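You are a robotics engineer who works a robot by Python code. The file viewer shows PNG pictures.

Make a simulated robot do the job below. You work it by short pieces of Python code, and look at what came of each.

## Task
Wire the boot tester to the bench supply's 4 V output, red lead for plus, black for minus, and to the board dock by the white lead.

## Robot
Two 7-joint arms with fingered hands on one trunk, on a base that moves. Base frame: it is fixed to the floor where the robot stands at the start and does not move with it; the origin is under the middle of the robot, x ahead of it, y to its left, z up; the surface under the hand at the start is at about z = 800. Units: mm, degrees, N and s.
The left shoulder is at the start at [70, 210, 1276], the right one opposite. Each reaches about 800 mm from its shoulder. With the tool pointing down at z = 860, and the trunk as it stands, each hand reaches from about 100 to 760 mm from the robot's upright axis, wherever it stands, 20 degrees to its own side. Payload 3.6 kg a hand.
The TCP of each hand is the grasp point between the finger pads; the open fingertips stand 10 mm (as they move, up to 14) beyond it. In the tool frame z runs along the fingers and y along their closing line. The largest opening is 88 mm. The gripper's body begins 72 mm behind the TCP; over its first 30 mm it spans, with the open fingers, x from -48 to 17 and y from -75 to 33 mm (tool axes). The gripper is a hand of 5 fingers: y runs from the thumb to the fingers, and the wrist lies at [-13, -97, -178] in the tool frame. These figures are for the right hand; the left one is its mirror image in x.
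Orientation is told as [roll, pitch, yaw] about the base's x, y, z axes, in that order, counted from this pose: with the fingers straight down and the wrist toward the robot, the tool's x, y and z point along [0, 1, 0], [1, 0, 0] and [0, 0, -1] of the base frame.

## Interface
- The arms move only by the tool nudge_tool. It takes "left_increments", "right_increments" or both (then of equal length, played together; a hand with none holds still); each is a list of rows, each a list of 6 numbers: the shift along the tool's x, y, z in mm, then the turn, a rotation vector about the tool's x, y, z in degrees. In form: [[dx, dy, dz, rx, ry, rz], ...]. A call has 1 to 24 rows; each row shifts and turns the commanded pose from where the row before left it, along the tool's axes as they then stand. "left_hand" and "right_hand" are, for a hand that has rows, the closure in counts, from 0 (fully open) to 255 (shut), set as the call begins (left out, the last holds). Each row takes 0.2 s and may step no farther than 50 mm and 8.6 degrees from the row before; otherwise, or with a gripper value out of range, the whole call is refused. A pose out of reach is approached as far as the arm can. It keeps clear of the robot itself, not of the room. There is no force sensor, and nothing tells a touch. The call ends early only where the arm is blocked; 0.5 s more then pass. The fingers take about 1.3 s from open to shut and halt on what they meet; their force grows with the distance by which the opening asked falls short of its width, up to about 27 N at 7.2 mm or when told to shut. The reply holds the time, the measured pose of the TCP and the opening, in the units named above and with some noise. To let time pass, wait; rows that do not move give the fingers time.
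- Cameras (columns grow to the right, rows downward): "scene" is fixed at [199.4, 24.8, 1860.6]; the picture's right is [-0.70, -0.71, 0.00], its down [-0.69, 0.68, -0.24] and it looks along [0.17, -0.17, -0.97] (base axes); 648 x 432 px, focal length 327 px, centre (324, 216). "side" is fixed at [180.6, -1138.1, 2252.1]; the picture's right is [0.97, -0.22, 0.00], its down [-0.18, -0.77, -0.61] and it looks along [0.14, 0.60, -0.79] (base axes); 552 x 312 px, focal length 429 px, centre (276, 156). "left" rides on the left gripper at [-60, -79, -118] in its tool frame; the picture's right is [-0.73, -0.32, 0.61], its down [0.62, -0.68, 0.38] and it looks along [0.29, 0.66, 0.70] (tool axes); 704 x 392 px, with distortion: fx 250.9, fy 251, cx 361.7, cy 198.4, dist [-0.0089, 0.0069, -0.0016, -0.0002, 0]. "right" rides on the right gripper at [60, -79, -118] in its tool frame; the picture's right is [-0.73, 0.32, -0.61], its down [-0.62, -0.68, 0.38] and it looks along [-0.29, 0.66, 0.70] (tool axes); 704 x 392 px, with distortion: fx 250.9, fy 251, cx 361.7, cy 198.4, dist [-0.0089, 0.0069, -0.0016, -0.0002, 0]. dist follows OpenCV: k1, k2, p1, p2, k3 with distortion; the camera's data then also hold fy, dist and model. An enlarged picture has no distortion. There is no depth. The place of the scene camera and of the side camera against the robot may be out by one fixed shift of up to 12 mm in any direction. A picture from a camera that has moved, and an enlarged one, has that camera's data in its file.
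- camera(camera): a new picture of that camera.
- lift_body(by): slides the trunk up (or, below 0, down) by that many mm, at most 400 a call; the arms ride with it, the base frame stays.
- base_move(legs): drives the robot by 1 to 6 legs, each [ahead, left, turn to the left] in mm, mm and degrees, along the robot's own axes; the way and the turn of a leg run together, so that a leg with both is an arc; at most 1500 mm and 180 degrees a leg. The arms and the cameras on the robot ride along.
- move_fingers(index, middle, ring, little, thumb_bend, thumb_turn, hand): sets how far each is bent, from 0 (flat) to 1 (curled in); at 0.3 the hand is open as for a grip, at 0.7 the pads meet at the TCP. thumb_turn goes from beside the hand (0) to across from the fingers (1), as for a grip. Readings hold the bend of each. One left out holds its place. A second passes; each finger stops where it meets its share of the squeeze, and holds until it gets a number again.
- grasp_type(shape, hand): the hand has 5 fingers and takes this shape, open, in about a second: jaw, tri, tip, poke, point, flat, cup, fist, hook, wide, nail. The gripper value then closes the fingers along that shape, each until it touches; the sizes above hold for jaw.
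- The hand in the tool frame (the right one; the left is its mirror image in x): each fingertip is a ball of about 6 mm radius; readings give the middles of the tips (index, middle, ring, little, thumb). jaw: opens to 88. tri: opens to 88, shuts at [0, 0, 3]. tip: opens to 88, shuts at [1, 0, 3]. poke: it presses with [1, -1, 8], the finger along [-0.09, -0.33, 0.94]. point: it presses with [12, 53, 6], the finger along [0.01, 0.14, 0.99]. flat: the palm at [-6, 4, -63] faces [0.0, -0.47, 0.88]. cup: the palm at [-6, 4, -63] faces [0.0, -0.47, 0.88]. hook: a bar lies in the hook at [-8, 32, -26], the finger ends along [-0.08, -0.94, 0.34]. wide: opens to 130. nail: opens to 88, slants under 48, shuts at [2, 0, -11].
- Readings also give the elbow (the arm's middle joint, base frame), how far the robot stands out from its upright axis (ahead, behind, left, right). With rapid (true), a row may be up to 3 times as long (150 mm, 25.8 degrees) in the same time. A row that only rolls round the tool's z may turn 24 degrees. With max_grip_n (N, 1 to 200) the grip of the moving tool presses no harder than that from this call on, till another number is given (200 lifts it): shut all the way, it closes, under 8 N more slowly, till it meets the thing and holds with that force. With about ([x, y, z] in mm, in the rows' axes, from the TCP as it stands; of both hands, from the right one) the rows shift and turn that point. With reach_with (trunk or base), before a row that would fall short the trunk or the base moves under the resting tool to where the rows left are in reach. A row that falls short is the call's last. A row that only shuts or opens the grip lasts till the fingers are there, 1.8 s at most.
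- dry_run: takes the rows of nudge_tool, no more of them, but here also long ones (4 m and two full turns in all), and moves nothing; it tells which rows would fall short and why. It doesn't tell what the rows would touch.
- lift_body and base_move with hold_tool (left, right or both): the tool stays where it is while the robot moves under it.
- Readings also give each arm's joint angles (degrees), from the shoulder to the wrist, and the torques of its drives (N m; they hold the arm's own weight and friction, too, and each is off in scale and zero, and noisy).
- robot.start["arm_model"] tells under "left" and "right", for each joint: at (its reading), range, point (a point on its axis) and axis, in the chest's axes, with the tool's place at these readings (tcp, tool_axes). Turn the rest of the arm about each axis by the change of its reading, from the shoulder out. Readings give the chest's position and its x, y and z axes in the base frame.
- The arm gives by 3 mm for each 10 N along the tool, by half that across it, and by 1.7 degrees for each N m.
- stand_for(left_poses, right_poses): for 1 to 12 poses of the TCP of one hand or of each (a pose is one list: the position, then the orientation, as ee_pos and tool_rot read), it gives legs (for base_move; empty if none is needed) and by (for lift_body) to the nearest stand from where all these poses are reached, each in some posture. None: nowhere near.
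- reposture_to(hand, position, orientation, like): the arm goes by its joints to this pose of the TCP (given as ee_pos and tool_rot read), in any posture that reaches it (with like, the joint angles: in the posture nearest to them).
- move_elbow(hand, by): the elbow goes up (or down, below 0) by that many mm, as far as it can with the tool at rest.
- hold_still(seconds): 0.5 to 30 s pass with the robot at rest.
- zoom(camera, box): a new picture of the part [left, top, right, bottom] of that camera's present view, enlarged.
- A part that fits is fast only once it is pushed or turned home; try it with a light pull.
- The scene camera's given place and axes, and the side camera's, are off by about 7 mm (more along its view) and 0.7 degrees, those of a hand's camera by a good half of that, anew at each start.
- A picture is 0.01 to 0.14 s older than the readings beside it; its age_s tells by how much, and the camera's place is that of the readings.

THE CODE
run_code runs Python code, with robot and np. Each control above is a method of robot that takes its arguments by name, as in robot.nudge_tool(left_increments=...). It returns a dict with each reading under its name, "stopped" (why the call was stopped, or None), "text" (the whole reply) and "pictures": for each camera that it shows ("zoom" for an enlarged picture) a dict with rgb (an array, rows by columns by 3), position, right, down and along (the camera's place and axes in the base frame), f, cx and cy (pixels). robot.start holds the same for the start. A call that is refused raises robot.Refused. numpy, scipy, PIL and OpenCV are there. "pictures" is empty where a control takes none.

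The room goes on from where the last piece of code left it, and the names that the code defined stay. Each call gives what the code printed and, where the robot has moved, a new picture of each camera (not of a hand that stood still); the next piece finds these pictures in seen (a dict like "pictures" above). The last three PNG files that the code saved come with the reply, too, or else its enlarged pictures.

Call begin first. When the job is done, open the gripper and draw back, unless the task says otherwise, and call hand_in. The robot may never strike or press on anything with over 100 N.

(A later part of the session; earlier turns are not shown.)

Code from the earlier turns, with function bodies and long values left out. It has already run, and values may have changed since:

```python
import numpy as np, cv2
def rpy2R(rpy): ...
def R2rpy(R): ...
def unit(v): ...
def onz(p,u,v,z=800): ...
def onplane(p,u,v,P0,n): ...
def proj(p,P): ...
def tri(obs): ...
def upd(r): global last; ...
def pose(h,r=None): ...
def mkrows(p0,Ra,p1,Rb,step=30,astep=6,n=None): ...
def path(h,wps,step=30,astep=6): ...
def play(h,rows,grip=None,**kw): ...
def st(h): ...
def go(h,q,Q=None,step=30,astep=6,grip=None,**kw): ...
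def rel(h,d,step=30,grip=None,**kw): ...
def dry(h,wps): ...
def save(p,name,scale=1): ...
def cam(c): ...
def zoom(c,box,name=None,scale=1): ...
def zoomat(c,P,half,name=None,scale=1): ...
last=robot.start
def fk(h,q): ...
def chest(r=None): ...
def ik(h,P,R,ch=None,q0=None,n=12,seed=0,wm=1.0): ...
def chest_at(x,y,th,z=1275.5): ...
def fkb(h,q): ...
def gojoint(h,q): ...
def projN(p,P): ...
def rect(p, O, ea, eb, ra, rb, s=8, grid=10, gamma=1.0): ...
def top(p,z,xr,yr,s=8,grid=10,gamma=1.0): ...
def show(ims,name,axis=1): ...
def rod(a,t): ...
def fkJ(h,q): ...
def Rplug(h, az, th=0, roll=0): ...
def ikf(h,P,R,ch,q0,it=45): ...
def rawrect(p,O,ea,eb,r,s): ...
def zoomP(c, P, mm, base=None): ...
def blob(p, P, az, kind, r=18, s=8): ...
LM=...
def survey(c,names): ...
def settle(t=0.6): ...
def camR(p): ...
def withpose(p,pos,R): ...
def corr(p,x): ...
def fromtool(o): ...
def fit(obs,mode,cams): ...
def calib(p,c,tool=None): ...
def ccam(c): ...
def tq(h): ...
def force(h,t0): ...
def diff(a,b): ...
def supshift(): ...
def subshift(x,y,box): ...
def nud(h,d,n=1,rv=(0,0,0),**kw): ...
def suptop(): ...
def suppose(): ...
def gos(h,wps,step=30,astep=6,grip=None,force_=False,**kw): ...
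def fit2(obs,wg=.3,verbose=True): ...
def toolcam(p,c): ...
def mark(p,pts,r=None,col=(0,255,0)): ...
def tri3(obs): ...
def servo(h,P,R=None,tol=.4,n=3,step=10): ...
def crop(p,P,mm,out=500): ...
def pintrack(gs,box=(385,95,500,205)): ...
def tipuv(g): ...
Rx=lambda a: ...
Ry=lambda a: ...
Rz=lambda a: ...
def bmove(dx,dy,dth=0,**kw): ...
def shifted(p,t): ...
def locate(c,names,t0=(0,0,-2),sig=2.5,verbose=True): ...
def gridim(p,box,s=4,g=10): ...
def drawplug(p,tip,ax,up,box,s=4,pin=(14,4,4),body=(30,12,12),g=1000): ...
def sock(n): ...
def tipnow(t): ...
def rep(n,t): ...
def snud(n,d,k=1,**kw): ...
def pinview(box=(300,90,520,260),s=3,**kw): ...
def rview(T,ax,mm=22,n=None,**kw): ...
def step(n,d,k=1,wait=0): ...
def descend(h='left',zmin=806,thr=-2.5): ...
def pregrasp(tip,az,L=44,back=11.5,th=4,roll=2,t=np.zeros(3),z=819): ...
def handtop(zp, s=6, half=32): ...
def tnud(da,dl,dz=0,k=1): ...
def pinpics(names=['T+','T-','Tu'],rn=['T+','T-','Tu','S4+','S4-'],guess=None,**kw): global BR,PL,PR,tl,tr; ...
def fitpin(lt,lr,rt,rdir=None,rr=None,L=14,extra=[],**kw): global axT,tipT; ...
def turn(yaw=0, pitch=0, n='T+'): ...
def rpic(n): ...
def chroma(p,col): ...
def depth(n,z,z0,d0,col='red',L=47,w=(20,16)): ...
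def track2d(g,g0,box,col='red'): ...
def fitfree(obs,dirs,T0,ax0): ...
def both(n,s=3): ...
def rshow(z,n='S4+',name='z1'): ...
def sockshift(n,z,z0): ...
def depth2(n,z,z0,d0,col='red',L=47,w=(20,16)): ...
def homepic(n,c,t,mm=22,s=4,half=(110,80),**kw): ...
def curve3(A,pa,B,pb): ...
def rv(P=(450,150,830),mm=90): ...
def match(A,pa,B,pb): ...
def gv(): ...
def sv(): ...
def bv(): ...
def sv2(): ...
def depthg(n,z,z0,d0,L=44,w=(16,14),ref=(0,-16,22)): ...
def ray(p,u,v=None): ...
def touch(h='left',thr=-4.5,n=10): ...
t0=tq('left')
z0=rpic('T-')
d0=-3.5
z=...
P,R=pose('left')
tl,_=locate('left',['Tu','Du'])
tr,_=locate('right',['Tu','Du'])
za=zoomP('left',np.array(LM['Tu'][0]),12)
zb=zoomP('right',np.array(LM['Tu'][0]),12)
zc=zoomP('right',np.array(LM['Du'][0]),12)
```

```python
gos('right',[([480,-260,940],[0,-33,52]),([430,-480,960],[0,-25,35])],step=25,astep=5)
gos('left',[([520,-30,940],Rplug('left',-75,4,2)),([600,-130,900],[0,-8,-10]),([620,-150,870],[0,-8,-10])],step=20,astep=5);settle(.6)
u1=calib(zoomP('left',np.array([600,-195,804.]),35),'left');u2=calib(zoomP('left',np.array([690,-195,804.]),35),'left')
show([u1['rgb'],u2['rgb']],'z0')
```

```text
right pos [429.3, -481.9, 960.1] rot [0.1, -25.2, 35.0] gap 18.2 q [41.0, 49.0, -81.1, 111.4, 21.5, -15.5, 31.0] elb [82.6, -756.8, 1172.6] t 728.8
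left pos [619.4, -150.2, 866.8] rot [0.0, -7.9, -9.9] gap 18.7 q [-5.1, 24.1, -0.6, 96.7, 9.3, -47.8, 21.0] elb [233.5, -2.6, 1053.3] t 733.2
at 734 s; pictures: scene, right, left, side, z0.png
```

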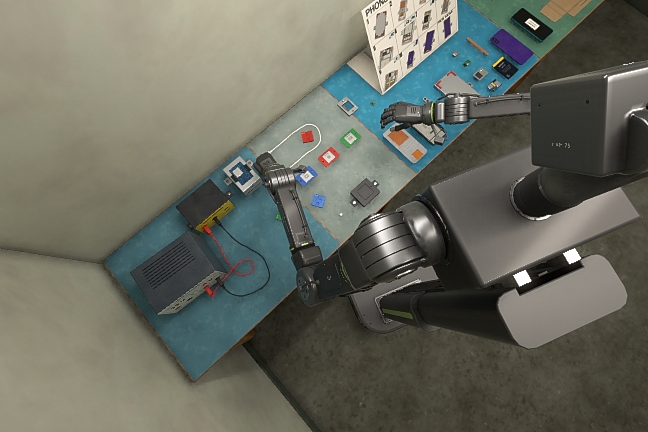

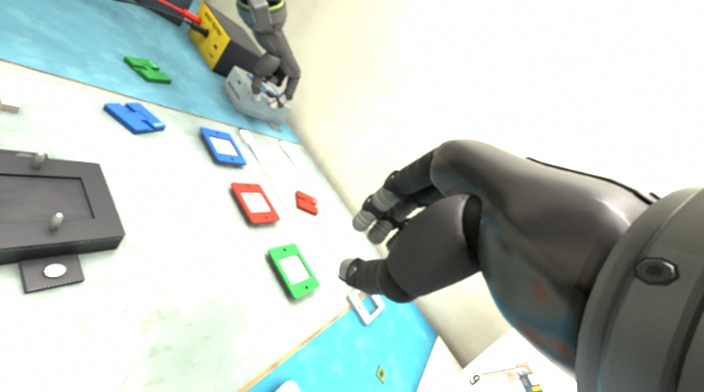

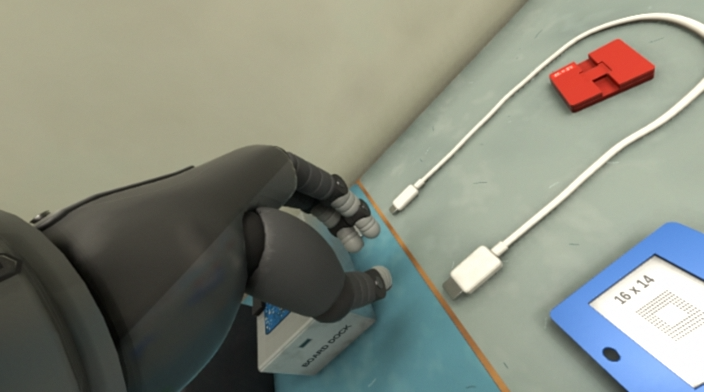

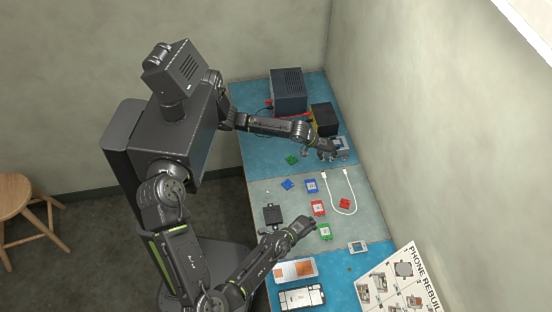

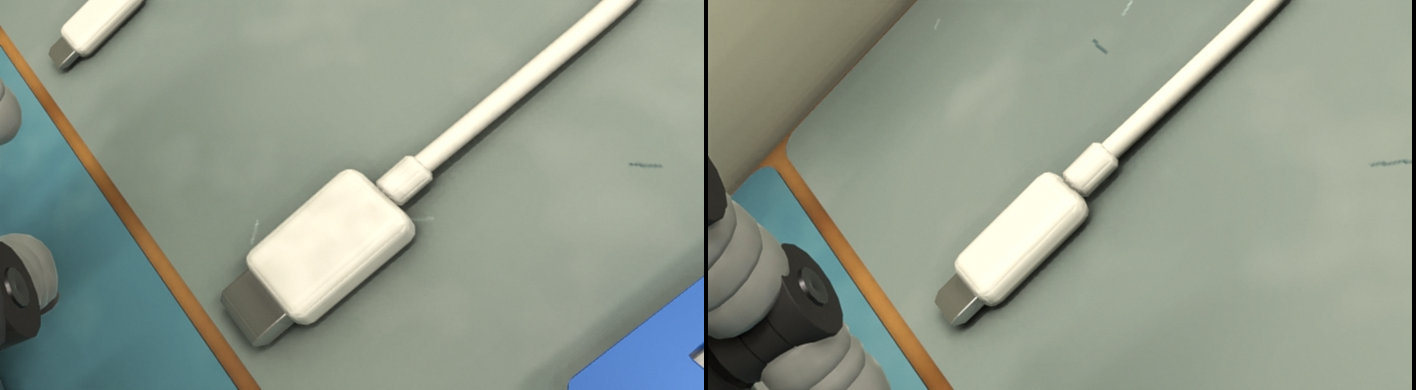

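```python
tL=np.array([0,1,-2.])
u1=shifted(u1,tL);u2=shifted(u2,tL);print(u1['position'])
full=shifted(calib(cam('left'),'left'),tL)
show([top(u1,804,[580,625],[-215,-150],10,5,1.6),top(u2,803,[670,715],[-215,-150],10,5,1.6)],'z0')
show([top(full,802,[540,760],[-420,-140],3,20,1.2)],'z1')
```

```text
[ 525.03 -192.79  969.11]
at 734 s; pictures: z0.png, z1.png
```

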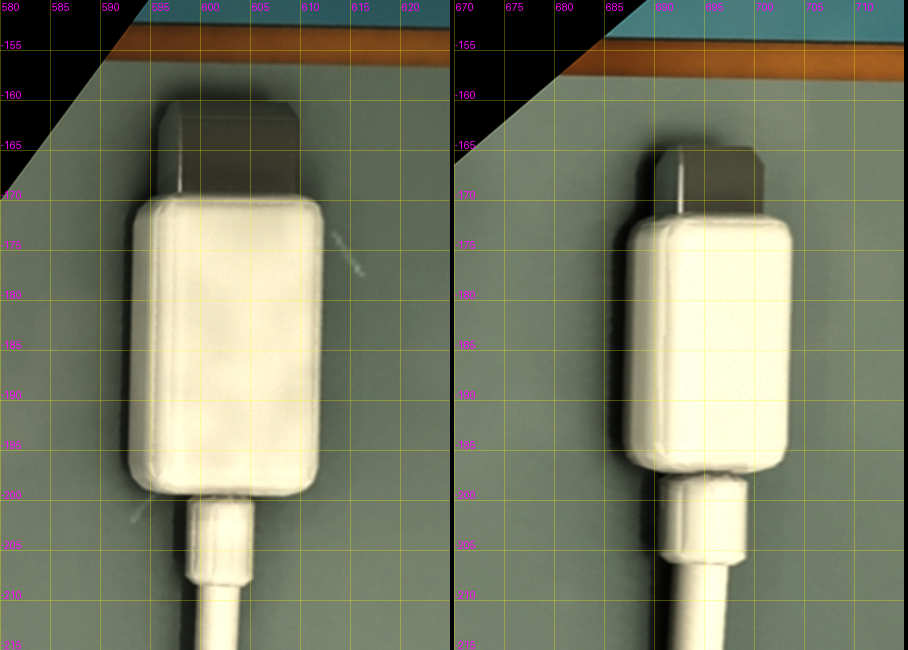

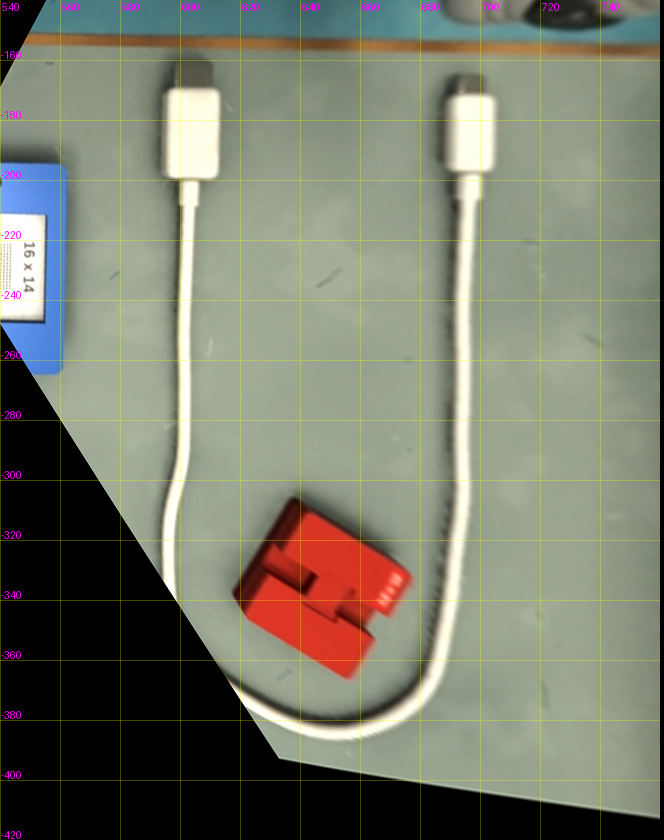

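```python
print(last['text'][-900:] if 'text' in last else last.keys())
def sf(h,ps):
    r=robot.stand_for(**{h+'_poses':[list(map(float,p)) for p in ps]});print(h,ps[0],'->',r['text'][:220].replace('\n',' '))
sf('right',[[652,-384,811,0,0,90],[652,-384,870,0,0,90],[650,-230,1040,0,0,90]])
sf('left',[[612,-369,811,0,0,45],[612,-369,870,0,0,45],[620,-230,1080,0,0,45]])
sf('left',[[652,-384,811,0,0,90],[650,-230,1040,0,0,90]])
sf('left',[[330,80,811,0,0,-105],[400,-50,1080,0,0,-105]])
sf('right',[[350,20,811,0,0,-15],[540,-20,1040,0,0,-15]])
sc=shifted(zoom('scene',[150,110,390,330]),np.array([6,-13,0.]))
show([top(sc,802,[270,760],[-470,280],1.6,50,.8)],'z0')
```

```text
3], [30.6, -6.7, -51.7], [0.4, -15.3, 1.2]]
left_joint angles: [-5.1, 24.2, -0.6, 96.7, 9.3, -47.7, 21.0]
left_joint torques: [6.51, 4.15, 2.9, 5.62, 0.17, 0.48, -0.03]
left_elbow: [233.5, -2.6, 1053.3]
right_ee_pos: [429.5, -481.5, 960.4]
right_tool_rot: [0.0, -25.0, 35.0]
right_finger_gap: 18.2
right_shape: jaw
right_bend: [0.61, 0.62, 0.61, 0.61, 0.62, 1.0]
right_fingertips: [[4.4, 15.6, 3.2], [-8.3, 15.6, 3.4], [-22.8, 16.1, 0.3], [-36.2, 18.4, -9.9], [-0.1, -16.8, 2.6]]
right_joint angles: [40.9, 49.0, -81.0, 111.8, 21.4, -15.8, 31.0]
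right_joint torques: [6.59, 4.53, 6.9, 3.09, -0.12, 0.5, 0.04]
right_elbow: [86.3, -759.9, 1171.5]
trunk travel left (down, up): [-871.0, 69.0]
robot x, y, heading: [37.8, -281.0, -22.3]
stands out: [531.0, 267.0, 397.0, 490.0]
chest position: [41.0, -286.6, 1334.9]
chest axes: [[0.927, -0.375, -0.0019], [0.375, 0.927, -0.0001], [0.0018, -0.0006, 1.0]]
right [652, -384, 811, 0, 0, 90] -> legs: [[150.0, 150.0, 0.0]] by: -200.0
left [612, -369, 811, 0, 0, 45] -> legs: [] by: -200.0
left [652, -384, 811, 0, 0, 90] -> legs: [[0.0, 0.0, -30.0]] by: -300.0
left [330, 80, 811, 0, 0, -105] -> legs: [] by: 0.0
right [350, 20, 811, 0, 0, -15] -> legs: [[0.0, 300.0, 0.0]] by: 0.0
at 734 s; pictures: scene, side, z0.png
```

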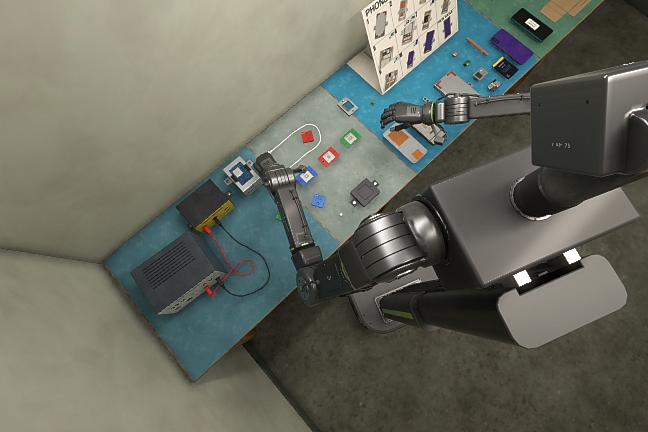

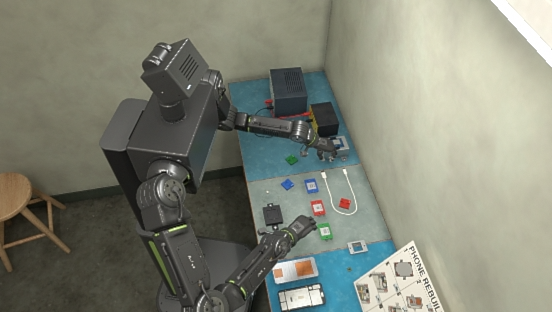

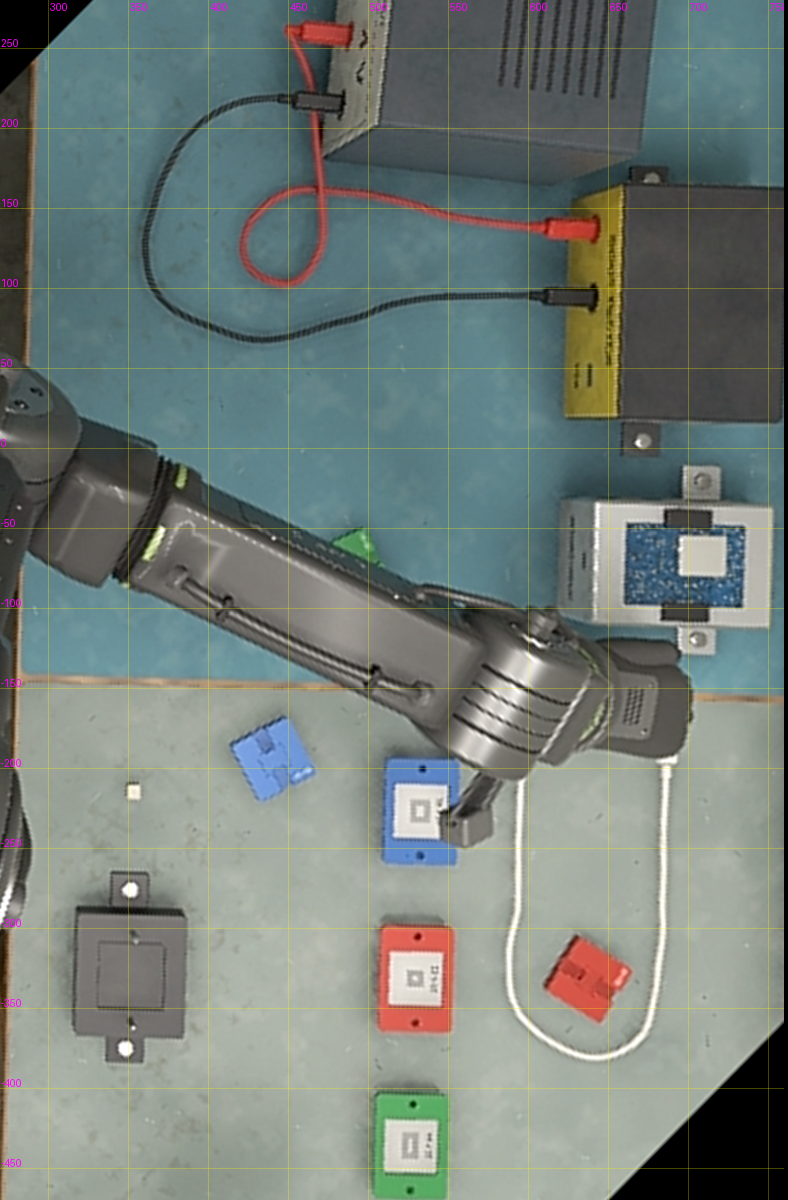

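```python
print([j['range'] for j in robot.start['arm_model']['left']['joints']] if 'joints' in robot.start['arm_model']['left'] else robot.start['arm_model']['left'])
q0=np.array(last['left_joint angles'])
for b in [(38,-281,-22,1334),(7,-343,-22,1334),(7,-343,-22,1200),(-20,-420,-22,1334),(-20,-420,-22,1230),(-40,-470,-22,1334),(-40,-470,-22,1250),(-80,-560,-22,1300)]:
    for P,r in (([612,-369,811],[0,0,45]),([622,-378,811],[0,0,60])):
        o=ikf('left',np.array(P,float),rpy2R(r),chest_at(*b),q0)
        print(b,r[2],[np.round(x,0) if hasattr(x,'__len__') else round(float(x),1) for x in o])
```

```text
{'at': [36.52, 44.17, -44.39, 114.09, 29.84, -80.89, 48.76], 'range': [[-66.0, 170.0], [-23.0, 147.0], [-147.0, 147.0], [2.0, 144.0], [-164.0, 164.0], [-81.0, 81.0], [-172.0, 172.0]], 'point': [[67.2, 142.9, 0.2], [67.2, 210.8, 0.2], [106.6, 274.9, -52.8], [223.7, 409.9, -175.4], [302.6, 353.3, -165.3], [424.2, 206.3, -112.3], [457.5, 206.3, -156.1]], 'axis': [[0.0, -1.0, 0.0004], [0.8023, 0.0003, 0.5969], [-0.4281, -0.6966, 0.5757], [-0.264, -0.5129, -0.8168], [-0.6143, 0.7423, -0.2676], [-0.599, -0.6594, -0.4542], [-0.6045, 0.0003, 0.7966]], 'slides': [False, False, False, False, False, False, False], 'tcp': [521.7, 193.6, -289.8], 'tool_axes': [[0.0, 1.0, -0.0004], [1.0, 0.0, 0.0033], [0.0033, -0.0004, -1.0]]}
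(38, -281, -22, 1334) 45 [7.9, array([ 35., -12., -14.,  34., -41., -73.,  98.]), array([ 334., -252., 1108.])]
(38, -281, -22, 1334) 60 [-126.8, array([ 50., -17.,   9.,   8., -59., -72., 117.]), array([ 340., -276., 1130.])]
(7, -343, -22, 1334) 45 [11.6, array([ 31.,  -9.,  -2.,  43., -45., -69.,  87.]), array([ 300., -287., 1091.])]
(7, -343, -22, 1334) 60 [-111.9, array([ 52., -10.,  12.,   8., -59., -67., 112.]), array([ 334., -314., 1133.])]
(7, -343, -22, 1200) 45 [-0.3, array([ 29., -23.,  13.,  75., -59., -81.,  60.]), array([ 258., -337.,  964.])]
(7, -343, -22, 1200) 60 [-3.1, array([ 39., -26.,  24.,  61., -71., -83.,  77.]), array([ 286., -362.,  999.])]
(-20, -420, -22, 1334) 45 [16.2, array([ 28.,  -4.,   7.,  49., -44., -65.,  77.]), array([ 273., -333., 1079.])]
(-20, -420, -22, 1334) 60 [15.9, array([ 44.,  -7.,  20.,  24., -61., -65.,  97.]), array([ 326., -360., 1132.])]
(-20, -420, -22, 1230) 45 [6.4, array([ 28., -16.,  20.,  75., -53., -75.,  55.]), array([ 246., -379.,  980.])]
(-20, -420, -22, 1230) 60 [3.8, array([ 38., -19.,  30.,  62., -67., -76.,  71.]), array([ 275., -406., 1014.])]
(-40, -470, -22, 1334) 45 [19.9, array([ 29.,  -0.,  12.,  49., -42., -61.,  71.]), array([ 265., -362., 1080.])]
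(-40, -470, -22, 1334) 60 [20.0, array([ 44.,  -3.,  27.,  24., -63., -61.,  92.]), array([ 317., -387., 1132.])]
(-40, -470, -22, 1250) 45 [11.5, array([ 29., -10.,  25.,  70., -49., -69.,  52.]), array([ 243., -404.,  997.])]
(-40, -470, -22, 1250) 60 [9.1, array([ 39., -14.,  35.,  57., -65., -71.,  69.]), array([ 274., -431., 1032.])]
(-80, -560, -22, 1300) 45 [24.7, array([ 34.,   3.,  29.,  49., -43., -56.,  54.]), array([ 251., -432., 1061.])]
(-80, -560, -22, 1300) 60 [24.9, array([ 48.,   2.,  49.,  29., -74., -55.,  76.]), array([ 297., -450., 1111.])]
at 734 s; pictures: none, as the robot has not moved
```

```python
gos('left',[([560,-110,960],[0,-8,0])],step=20,astep=5)
gos('right',[([380,-500,1000],[0,-25,30])],step=25,astep=5)
r=bmove(-68,-70,0);print(r.get('stopped'));r=bmove(0,-120,0);print(r.get('stopped'))
upd(robot.lift_body(by=-45));st('left');st('right')
Rq=rpy2R([0,0,55])
print(dry('left',[([560,-340,900],[0,0,30]),([620,-375,860],Rq),([620,-375,810],Rq),([620,-340,930],Rq),([625,-240,1020],Rq)])['text'][:300])
```

```text
left pos [560.7, -109.6, 961.8] rot [-0.3, -8.1, -0.1] gap 18.7 q [-17.8, 24.8, 10.1, 124.2, 6.8, -66.9, 29.4] elb [181.4, 29.0, 1063.3] t 735.6
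right pos [380.2, -501.6, 1000.0] rot [0.3, -25.4, 29.9] gap 18.2 q [30.3, 59.3, -70.3, 126.8, 14.4, -22.4, 37.5] elb [25.0, -775.9, 1188.5] t 737.5
base [-29.8, -357.3, -21.9]
None
base [-29.5, -477.9, -21.8]
None
left pos [492.7, -298.0, 916.6] rot [0.0, -8.1, 0.0] gap 18.7 q [-17.9, 24.6, 9.8, 123.7, 6.2, -66.5, 29.4] elb [114.0, -161.3, 1019.5] t 742.9
right pos [312.7, -691.4, 953.4] rot [0.3, -25.1, 30.1] gap 18.2 q [30.3, 59.2, -70.6, 126.5, 14.2, -22.4, 37.5] elb [-43.5, -965.3, 1141.6] t 742.9
every row is in reach
left fingertips at the last pose, as now bent (base frame): [[640.0, -232.0, 1017.0], [627.0, -224.0, 1017.0], [604.0, -232.0, 1067.0], [596.0, -228.0, 1072.0], [616.0, -252.0, 1018.0]]
every row is in reach
left fingertips at the last pose, as now bent (base frame): [[640.0, -232.0, 1017.0], [627.0, -224.0, 1017.0], [604.0, -232.0, 1067.0], [596.0, -228.0, 1072.0], [616.0, -252.0, 1018.0]]
at 743 s; pictures: scene, right, left, side
```

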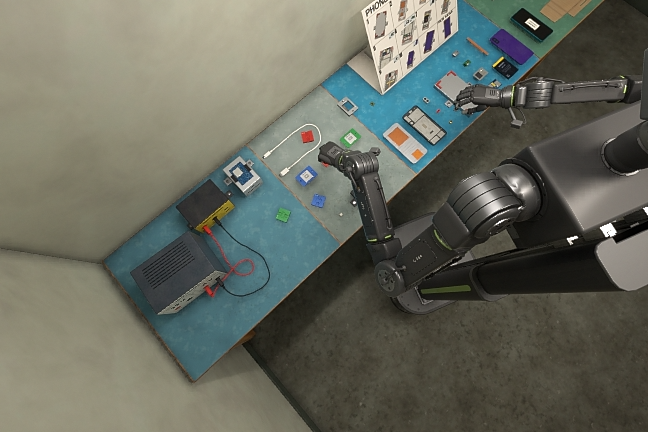

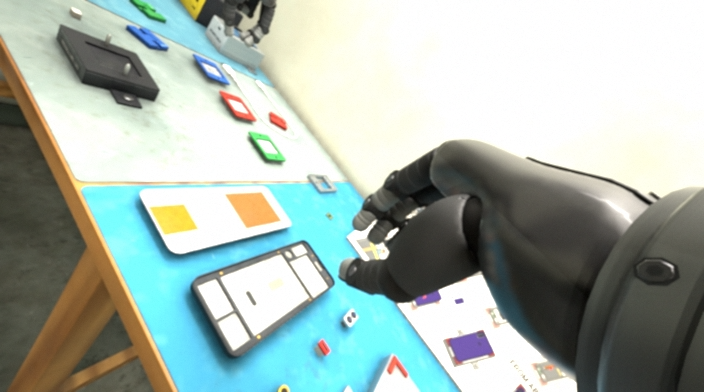

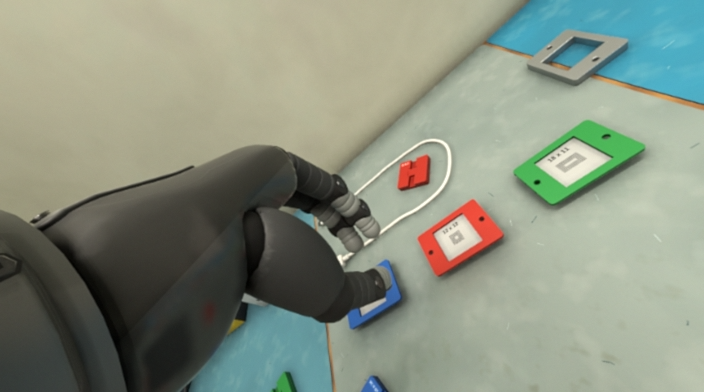

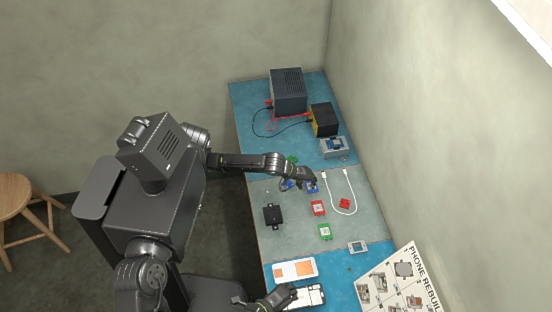

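```python
gos('left',[([560,-340,900],[0,0,30]),([620,-370,850],Rq)],step=15,astep=5,grip=205);settle(.6)
z=shifted(calib(zoom('left',[280,130,560,360]),'left'),np.array([0,0,-2.]))
show([top(z,802,[580,690],[-410,-310],7,10,1.2)],'z0')
```

```text
left pos [619.5, -369.2, 850.2] rot [-0.2, 0.1, 55.0] gap 18.7 q [27.4, -2.5, 11.2, 68.8, -41.4, -80.8, 68.5] elb [265.4, -377.2, 1028.1] t 746.1
at 747 s; pictures: scene, left, side, z0.png
```

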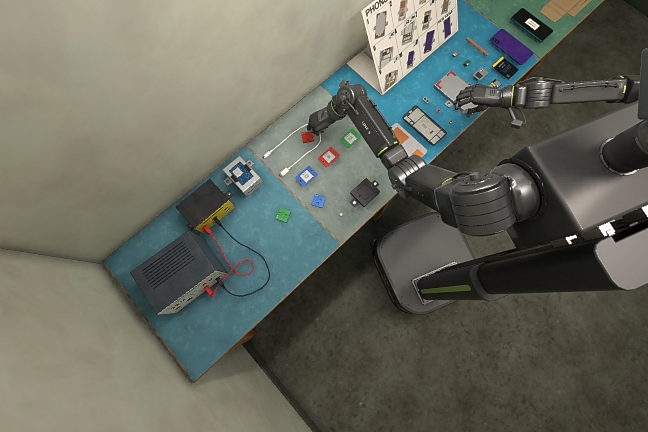

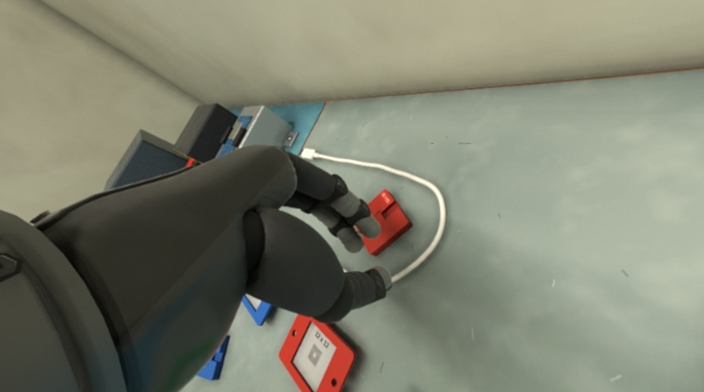

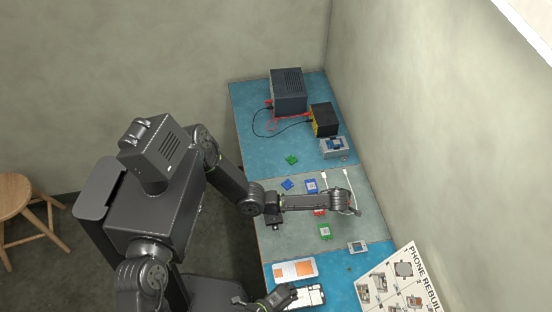

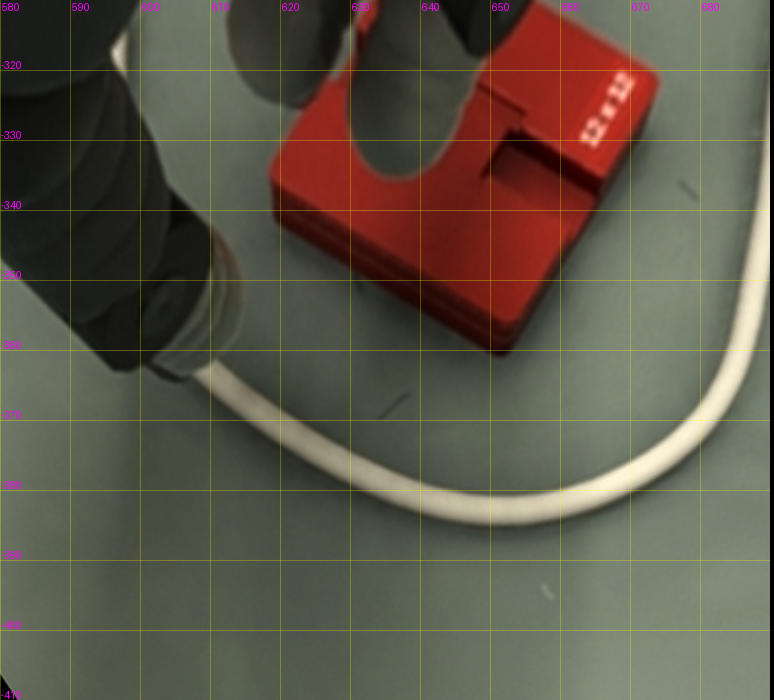

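```python
Rq=Rplug('left',-32,4,2)
gos('left',[([622,-372.3,828],Rq),([622,-372.3,818],Rq)],step=8,astep=3,grip=213);settle(.5)
t0=touch();nud('left',[0,0,1.2]);settle(.5);st('left');print(force('left',t0),np.array(last['left_fingertips'])[[0,1,4]].ravel())
show([handtop(8.2),gv()],'z0')
```

```text
left pos [622.8, -372.9, 817.7] rot [-3.8, -2.3, 58.2] gap 13.4 q [26.5, -1.5, 8.9, 62.5, -42.7, -75.0, 79.5] elb [264.9, -369.0, 1028.8] t 748.1
contact [622.5, -371.6, 810.3] [ 0.89 -0.54 -6.02]
left pos [622.6, -371.1, 811.2] rot [-3.8, -2.2, 58.2] gap 14.1 q [26.7, -1.3, 9.0, 60.8, -42.8, -73.7, 80.5] elb [267.4, -370.2, 1031.2] t 757.0
[-1.68 -0.44 -2.5 ] [ -7.1  12.4   3.7   7.   12.6   3.2  -1.1 -14.    2.2]
at 757 s; pictures: scene, left, side, z0.png
```

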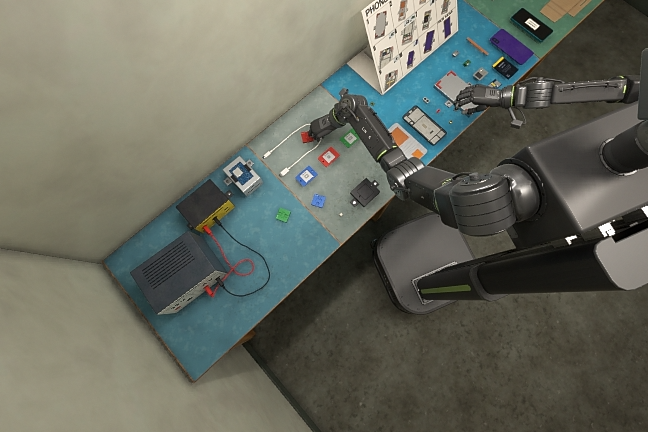

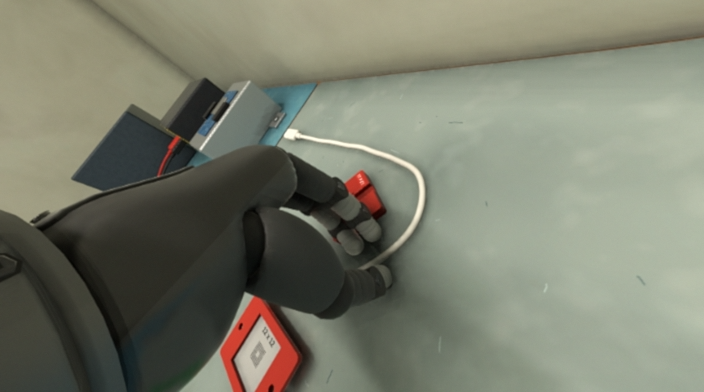

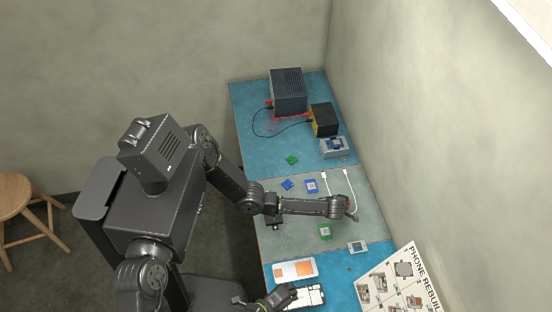

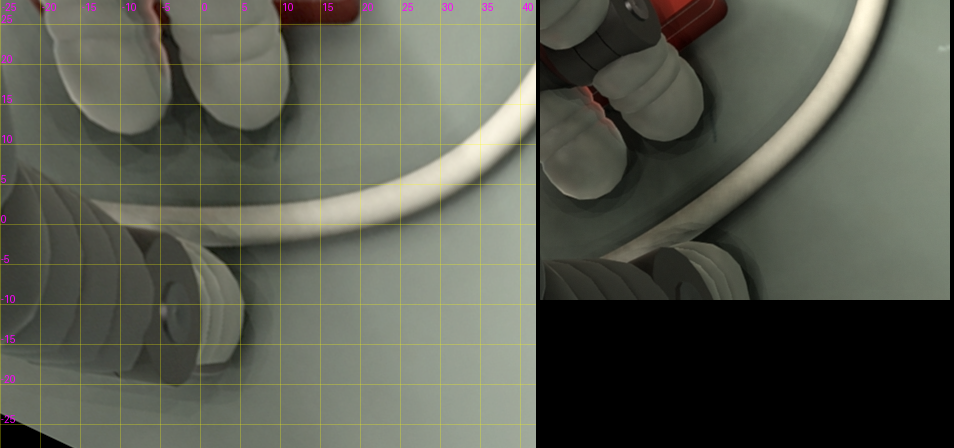

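```python
ims=[]
for g in (232,245,255):
    nud('left',[0,0,0],3,grip=g,max_grip_n=7);print(g,last['left_ee_pos'],last['left_finger_gap'],np.array(last['left_fingertips'])[[0,1,4]].ravel(),force('left',t0))
settle(.6);ims.append(gv())
nud('left',[0,0,6],3);nud('left',[0,0,10],2);settle(.6);ims.append(gv());print(np.array(last['left_fingertips'])[[0,1,4]].ravel())
ims.append(zoomP('right',np.array([622,-372,815.]),30)['rgb'][45:345,150:560])
show(ims,'z0')
```

```text
232 [622.5, -371.0, 810.8] 9.2 [-7.1 10.1  2.7  7.  10.4  3.  -1.  -9.8  2.3] [ 0.47 -0.66 -2.3 ]
245 [622.3, -371.5, 808.5] 5.1 [-6.7  5.1  1.4  6.6  3.8  0.8 -0.6 -1.7  0.1] [ 0.21  0.22 -1.09]
255 [622.3, -371.5, 808.5] 4.0 [-7.   3.1  1.4  6.6  3.8  0.8 -0.6 -1.7  0.1] [-0.97  0.05 -0.19]
[-6.8  3.6  3.3  6.8 -0.1  2.1 -1.1 -0.5  0.9]
at 764 s; pictures: scene, left, side, z0.png
```

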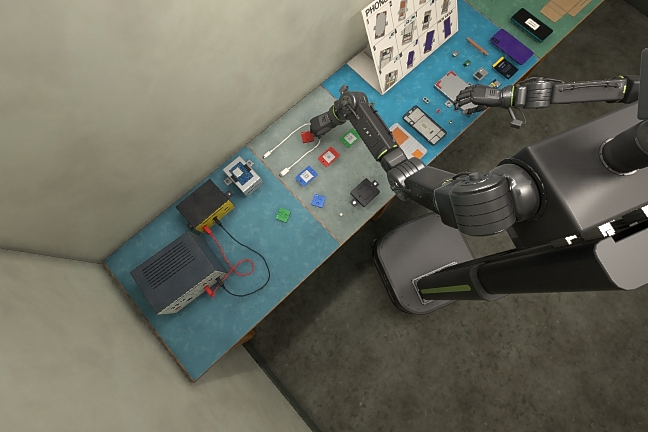

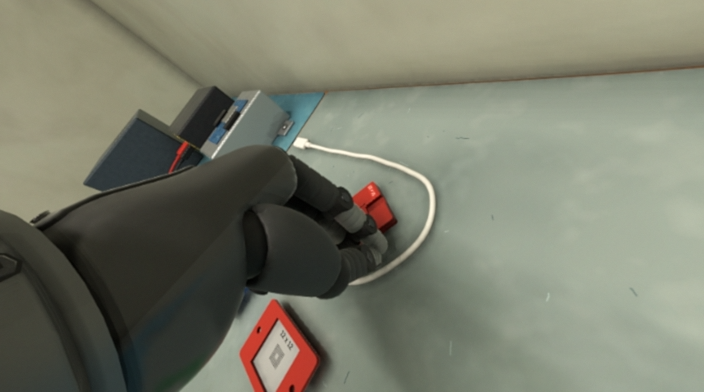

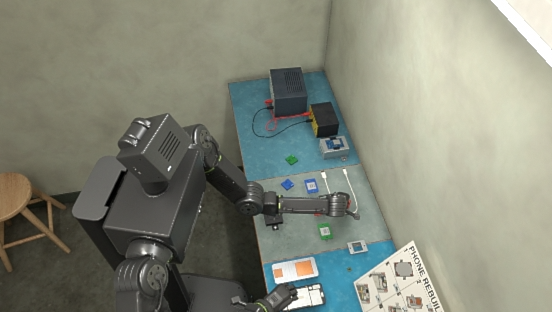

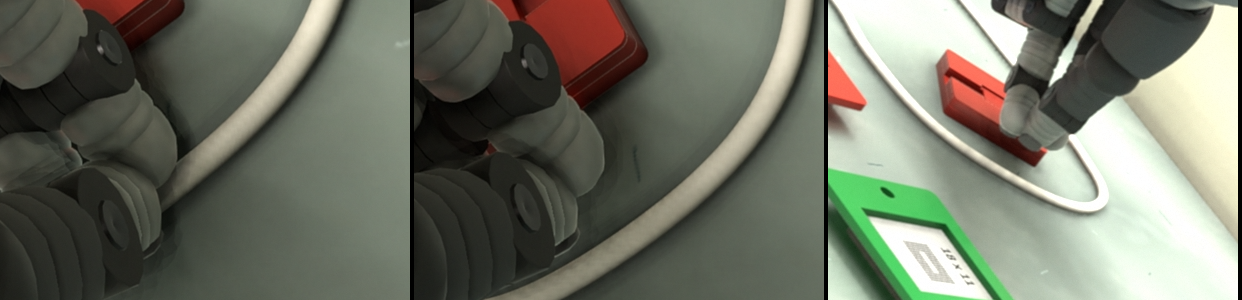

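```python
nud('left',[0,0,25],3,max_grip_n=200,grip=200)
upd(robot.grasp_type(shape='tip',hand='left'))
nud('left',[0,0,0],3,grip=213);print(np.array(last['left_fingertips']))
ims=[]
for g in (235,255,213):
    nud('left',[0,0,0],3,grip=g);print(g,last['left_finger_gap'],np.array(last['left_fingertips'])[[0,1,4]].ravel());ims.append(zoomP('right',np.array([622,-372,850.]),25)['rgb'][45:345,150:560])
z=shifted(calib(zoom('left',[280,130,560,360]),'left'),np.array([0,0,-2.]))
show(ims,'z1');show([top(z,802,[580,690],[-410,-310],5,10,1.2)],'z0')
```

```text
[[ -0.7   9.4   3.3]
 [  6.8  -2.9 -39.9]
 [ 20.8  -6.3 -46.5]
 [ 30.4  -6.6 -52.8]
 [ -0.8 -12.3   1.7]]
235 6.5 [ -0.7   8.9   2.4   6.8  -2.9 -39.9  -0.2 -10.    1.8]
255 0.4 [ -5.  -16.2  -5.8   7.9  -0.8 -45.2   5.5   7.4  -3.1]
213 15.4 [ -0.2  12.7   3.4   8.   -3.1 -40.    0.2 -13.7   3. ]
at 773 s; pictures: scene, left, side, z1.png, z0.png
```

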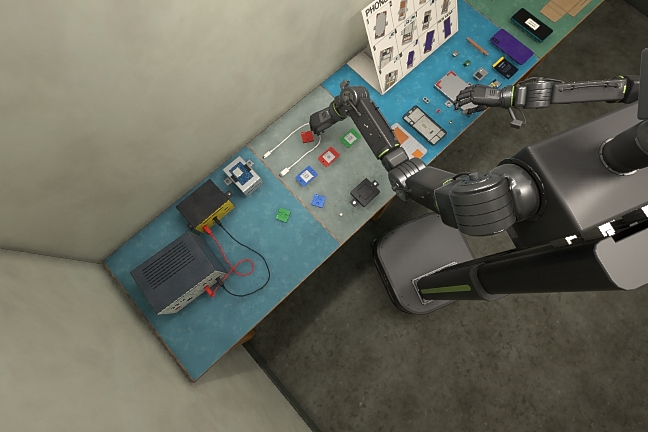

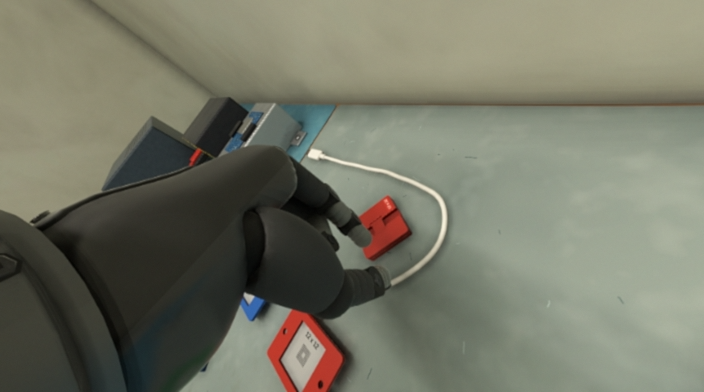

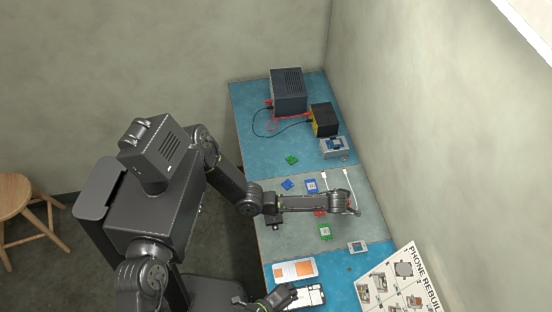

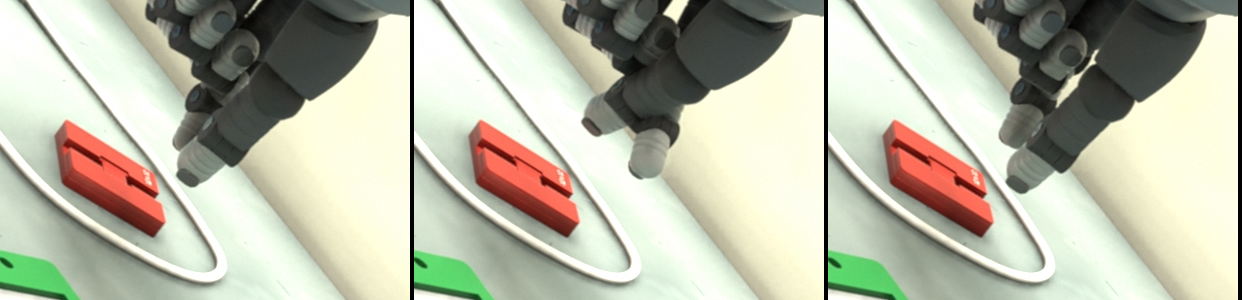

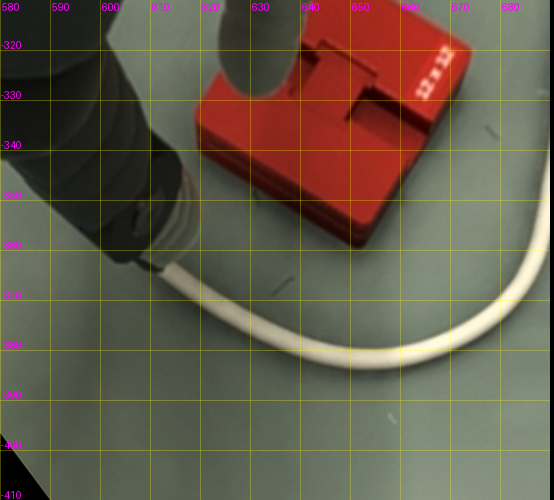

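```python
Rq=Rplug('left',-30,0,-3)
gos('left',[([623.5,-371.5,828],Rq),([623.5,-371.5,817],Rq)],step=8,astep=3,grip=218);settle(.5)
t0=touch();nud('left',[0,0,.6]);settle(.5);print(force('left',t0))
def rcv(P=(622,-372,812),mm=20): return zoomP('right',np.array(P,float),mm)['rgb'][45:345,150:560]
ims=[gv()];rs=[rcv()]
for g in (234,241,247):
    nud('left',[0,0,0],3,grip=g,max_grip_n=4);print(g,last['left_ee_pos'],last['left_finger_gap'],np.array(last['left_fingertips'])[[0,4]].ravel(),force('left',t0))
settle(.6);ims.append(gv());rs.append(rcv())
nud('left',[0,0,6],3);nud('left',[0,0,10],2);settle(.6);ims.append(gv());rs.append(rcv());print(np.array(last['left_fingertips'])[[0,4]].ravel())
show([np.hstack(ims),np.hstack(rs)],'z0',0)
```

```text
left pos [622.7, -373.4, 815.4] rot [-0.4, 2.9, 59.9] gap 11.0 q [30.9, -1.1, 11.8, 57.5, -39.9, -78.0, 76.8] elb [283.9, -373.6, 1040.6] t 774.0
contact [624.6, -373.3, 810.7] [-0.42 -0.98 -6.13]
[-1.7   0.54 -5.33]
234 [623.2, -372.7, 810.5] 5.4 [ -1.5   6.3   3.    0.2 -10.    2.7] [-0.73  0.75 -1.78]
241 [623.2, -374.2, 810.8] 2.6 [-0.3  6.9  4.8  0.7 -8.7  3. ] [ 0.19  1.61 -3.64]
247 [623.3, -374.0, 810.6] 3.3 [-1.   6.4  2.6 -0.1 -7.6  3. ] [ 0.94  1.78 -4.13]
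[-1.   8.6  4.8 -0.1 -7.6  3. ]
at 789 s; pictures: scene, left, side, z0.png
```

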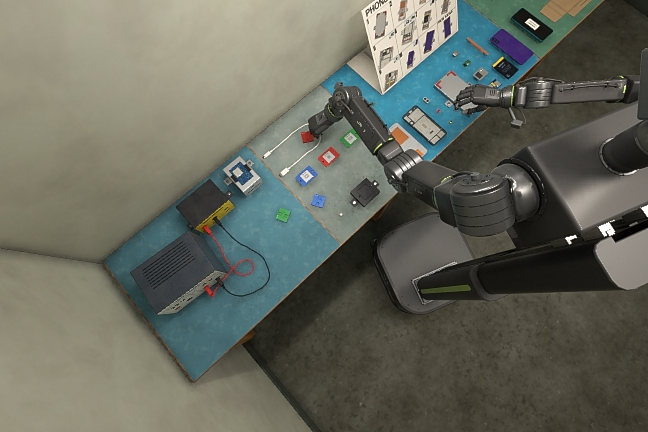

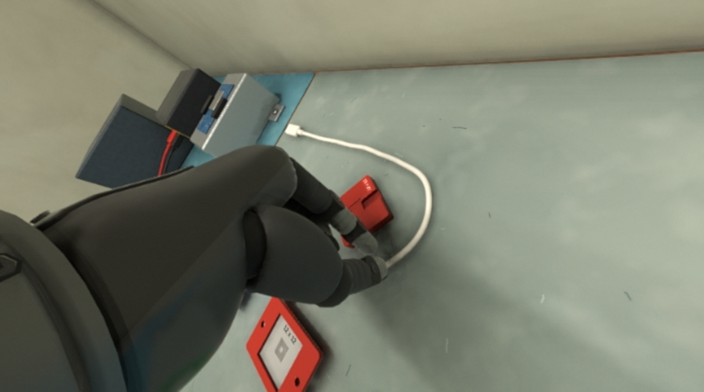

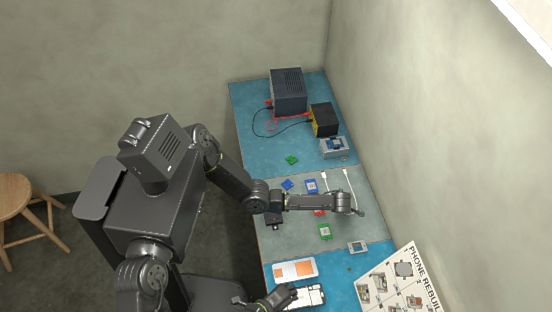

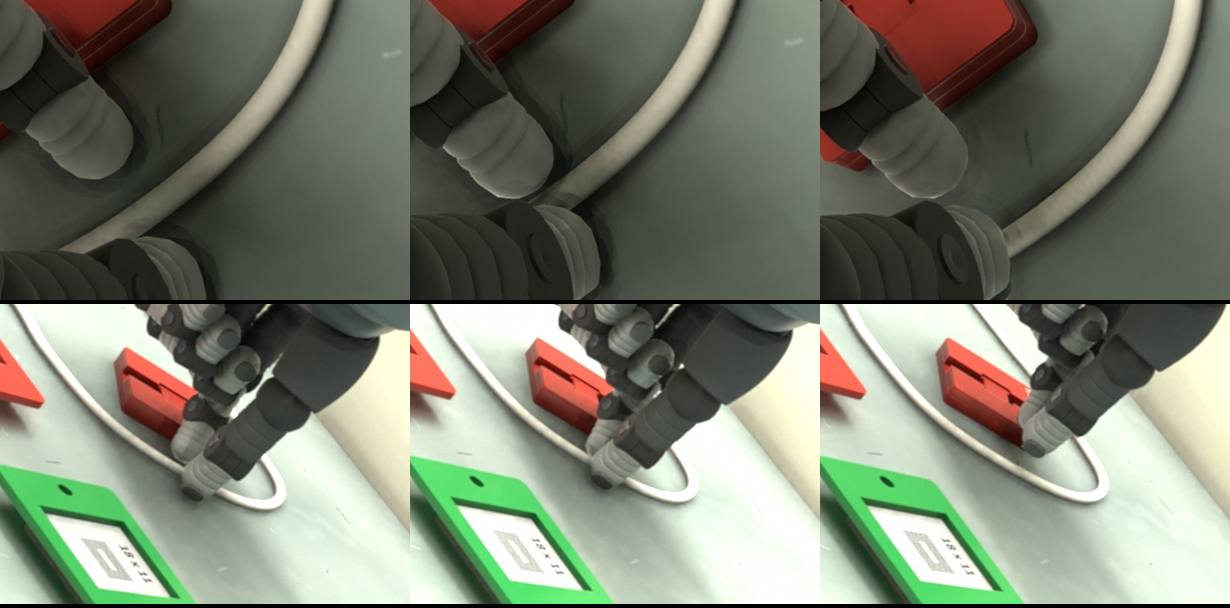

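```python
nud('left',[0,0,-9],2,grip=222,max_grip_n=200);settle(.5)
t0=touch();nud('left',[0,0,.8]);settle(.5);print(force('left',t0))
ims=[gv()];rs=[rcv()]
for g in (240,255):
    nud('left',[0,0,0],4,grip=g,max_grip_n=5);print(g,last['left_ee_pos'],last['left_finger_gap'],np.array(last['left_fingertips'])[[0,4]].ravel(),force('left',t0))
settle(.6);ims.append(gv());rs.append(rcv())
nud('left',[0,0,6],2);nud('left',[0,0,10],2);settle(.6);ims.append(gv());rs.append(rcv());print(np.array(last['left_fingertips'])[[0,4]].ravel())
show([np.hstack(ims),np.hstack(rs)],'z0',0)
```

```text
contact [624.3, -372.0, 810.6] [-1.82  0.95 -4.79]
[ 0.01  1.5  -6.18]
240 [623.8, -372.5, 808.9] 7.3 [-2.3  5.5  2.2 -0.6 -5.2  0.9] [ 0.75 -0.1  -1.94]
255 [623.8, -372.5, 808.9] 7.3 [-2.3  5.5  2.2 -0.6 -5.2  0.9] [ 0.91 -0.22 -1.22]
[-2.3  2.5  4.  -0.6 -4.5  3.6]
at 805 s; pictures: scene, side, z0.png
```

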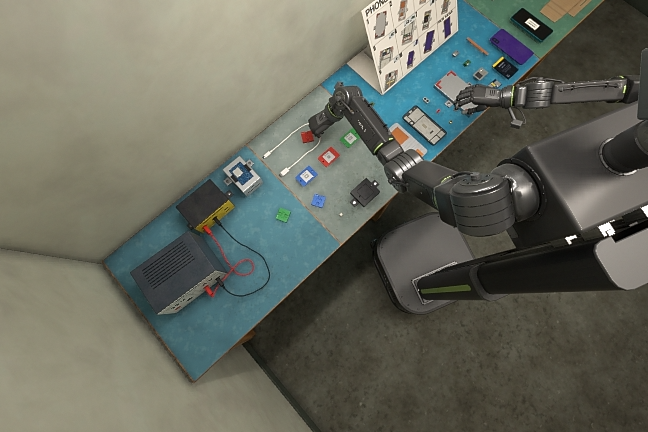

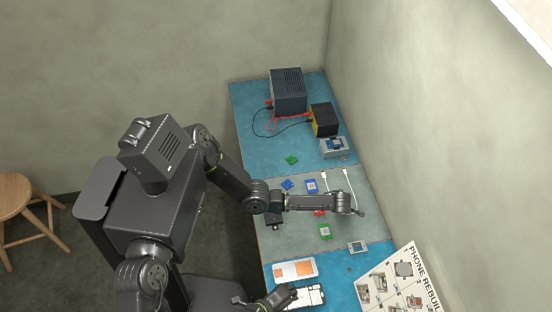

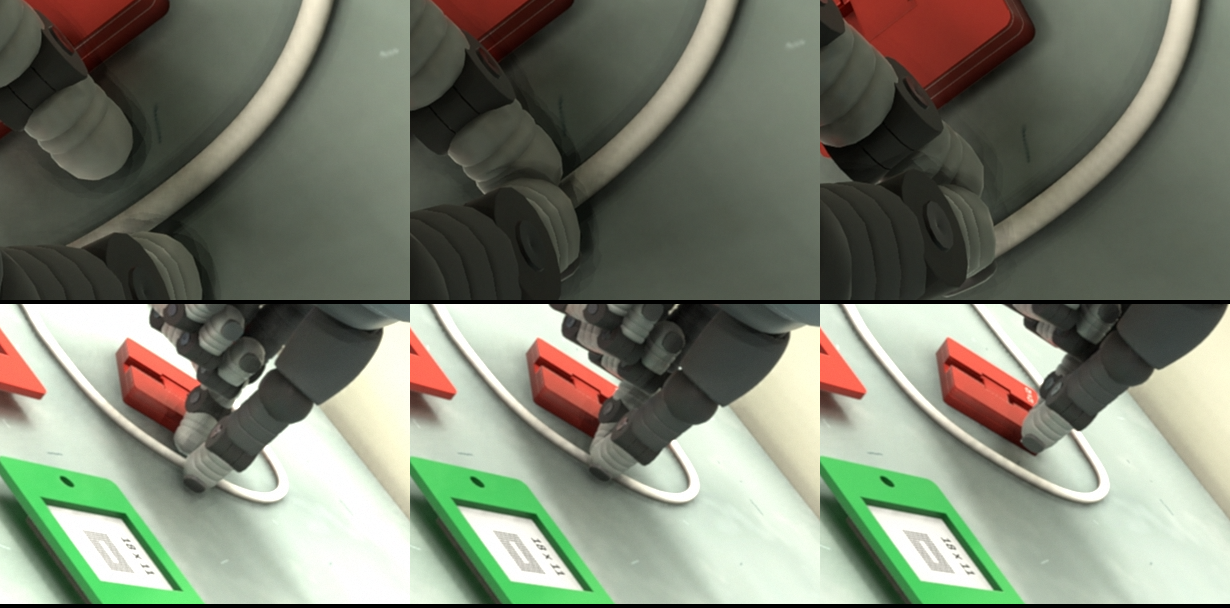

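```python
nud('left',[0,0,25],3,max_grip_n=200,grip=190)
gos('left',[([560,-340,920],[0,0,25]),([520,-300,950],[0,-5,0])],step=20,astep=6)
upd(robot.grasp_type(shape='tri',hand='left'))
upd(robot.lift_body(by=45))
r=bmove(0,120,0);print(r.get('stopped'));r=bmove(66,75,0);print(r.get('stopped'));st('left');st('right')
RB=lambda az,th=0,roll=0: Rplug('left',az-180,th,roll)
path=[([602,-184,860],RB(88.7)),([602,-184,811],RB(88.7)),([612,-215,900],RB(88.7)),([630,-230,980],RB(80)),([620,-150,1040],RB(55)),([590,-50,1020],RB(20)),([570,30,930],RB(-10)),([570,45,811],RB(-20))]
print(dry('left',path)['text'][:300])
```

```text
DRY: left hand would fall short: row 11 (row 11: the arm would meet the robot's body; short by 5.0 mm and 2.0 degrees; another posture of the arm reaches the last pose; with reach_with the robot looks for a place from which the rows are in reach)
base [-28.0, -356.1, -22.0]
None
base [37.9, -278.4, -21.7]
None
left pos [688.9, -176.2, 895.0] rot [-0.2, 3.0, 59.9] gap 81.3 q [31.1, -5.4, 17.8, 65.4, -45.1, -80.9, 69.5] elb [344.5, -197.1, 1087.6] t 813.6
right pos [379.7, -495.4, 998.2] rot [0.3, -25.2, 30.1] gap 18.2 q [30.5, 59.5, -70.4, 127.3, 14.5, -22.8, 37.5] elb [24.6, -773.6, 1187.2] t 813.6
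Traceback (most recent call last):
  File "code186", line 8, in <module>
    print(dry('left',path)['text'][:300])
          ~~~^^^^^^^^^^^^^
TypeError: 'list' object is not callable
at 814 s; pictures: scene, right, left, side
```

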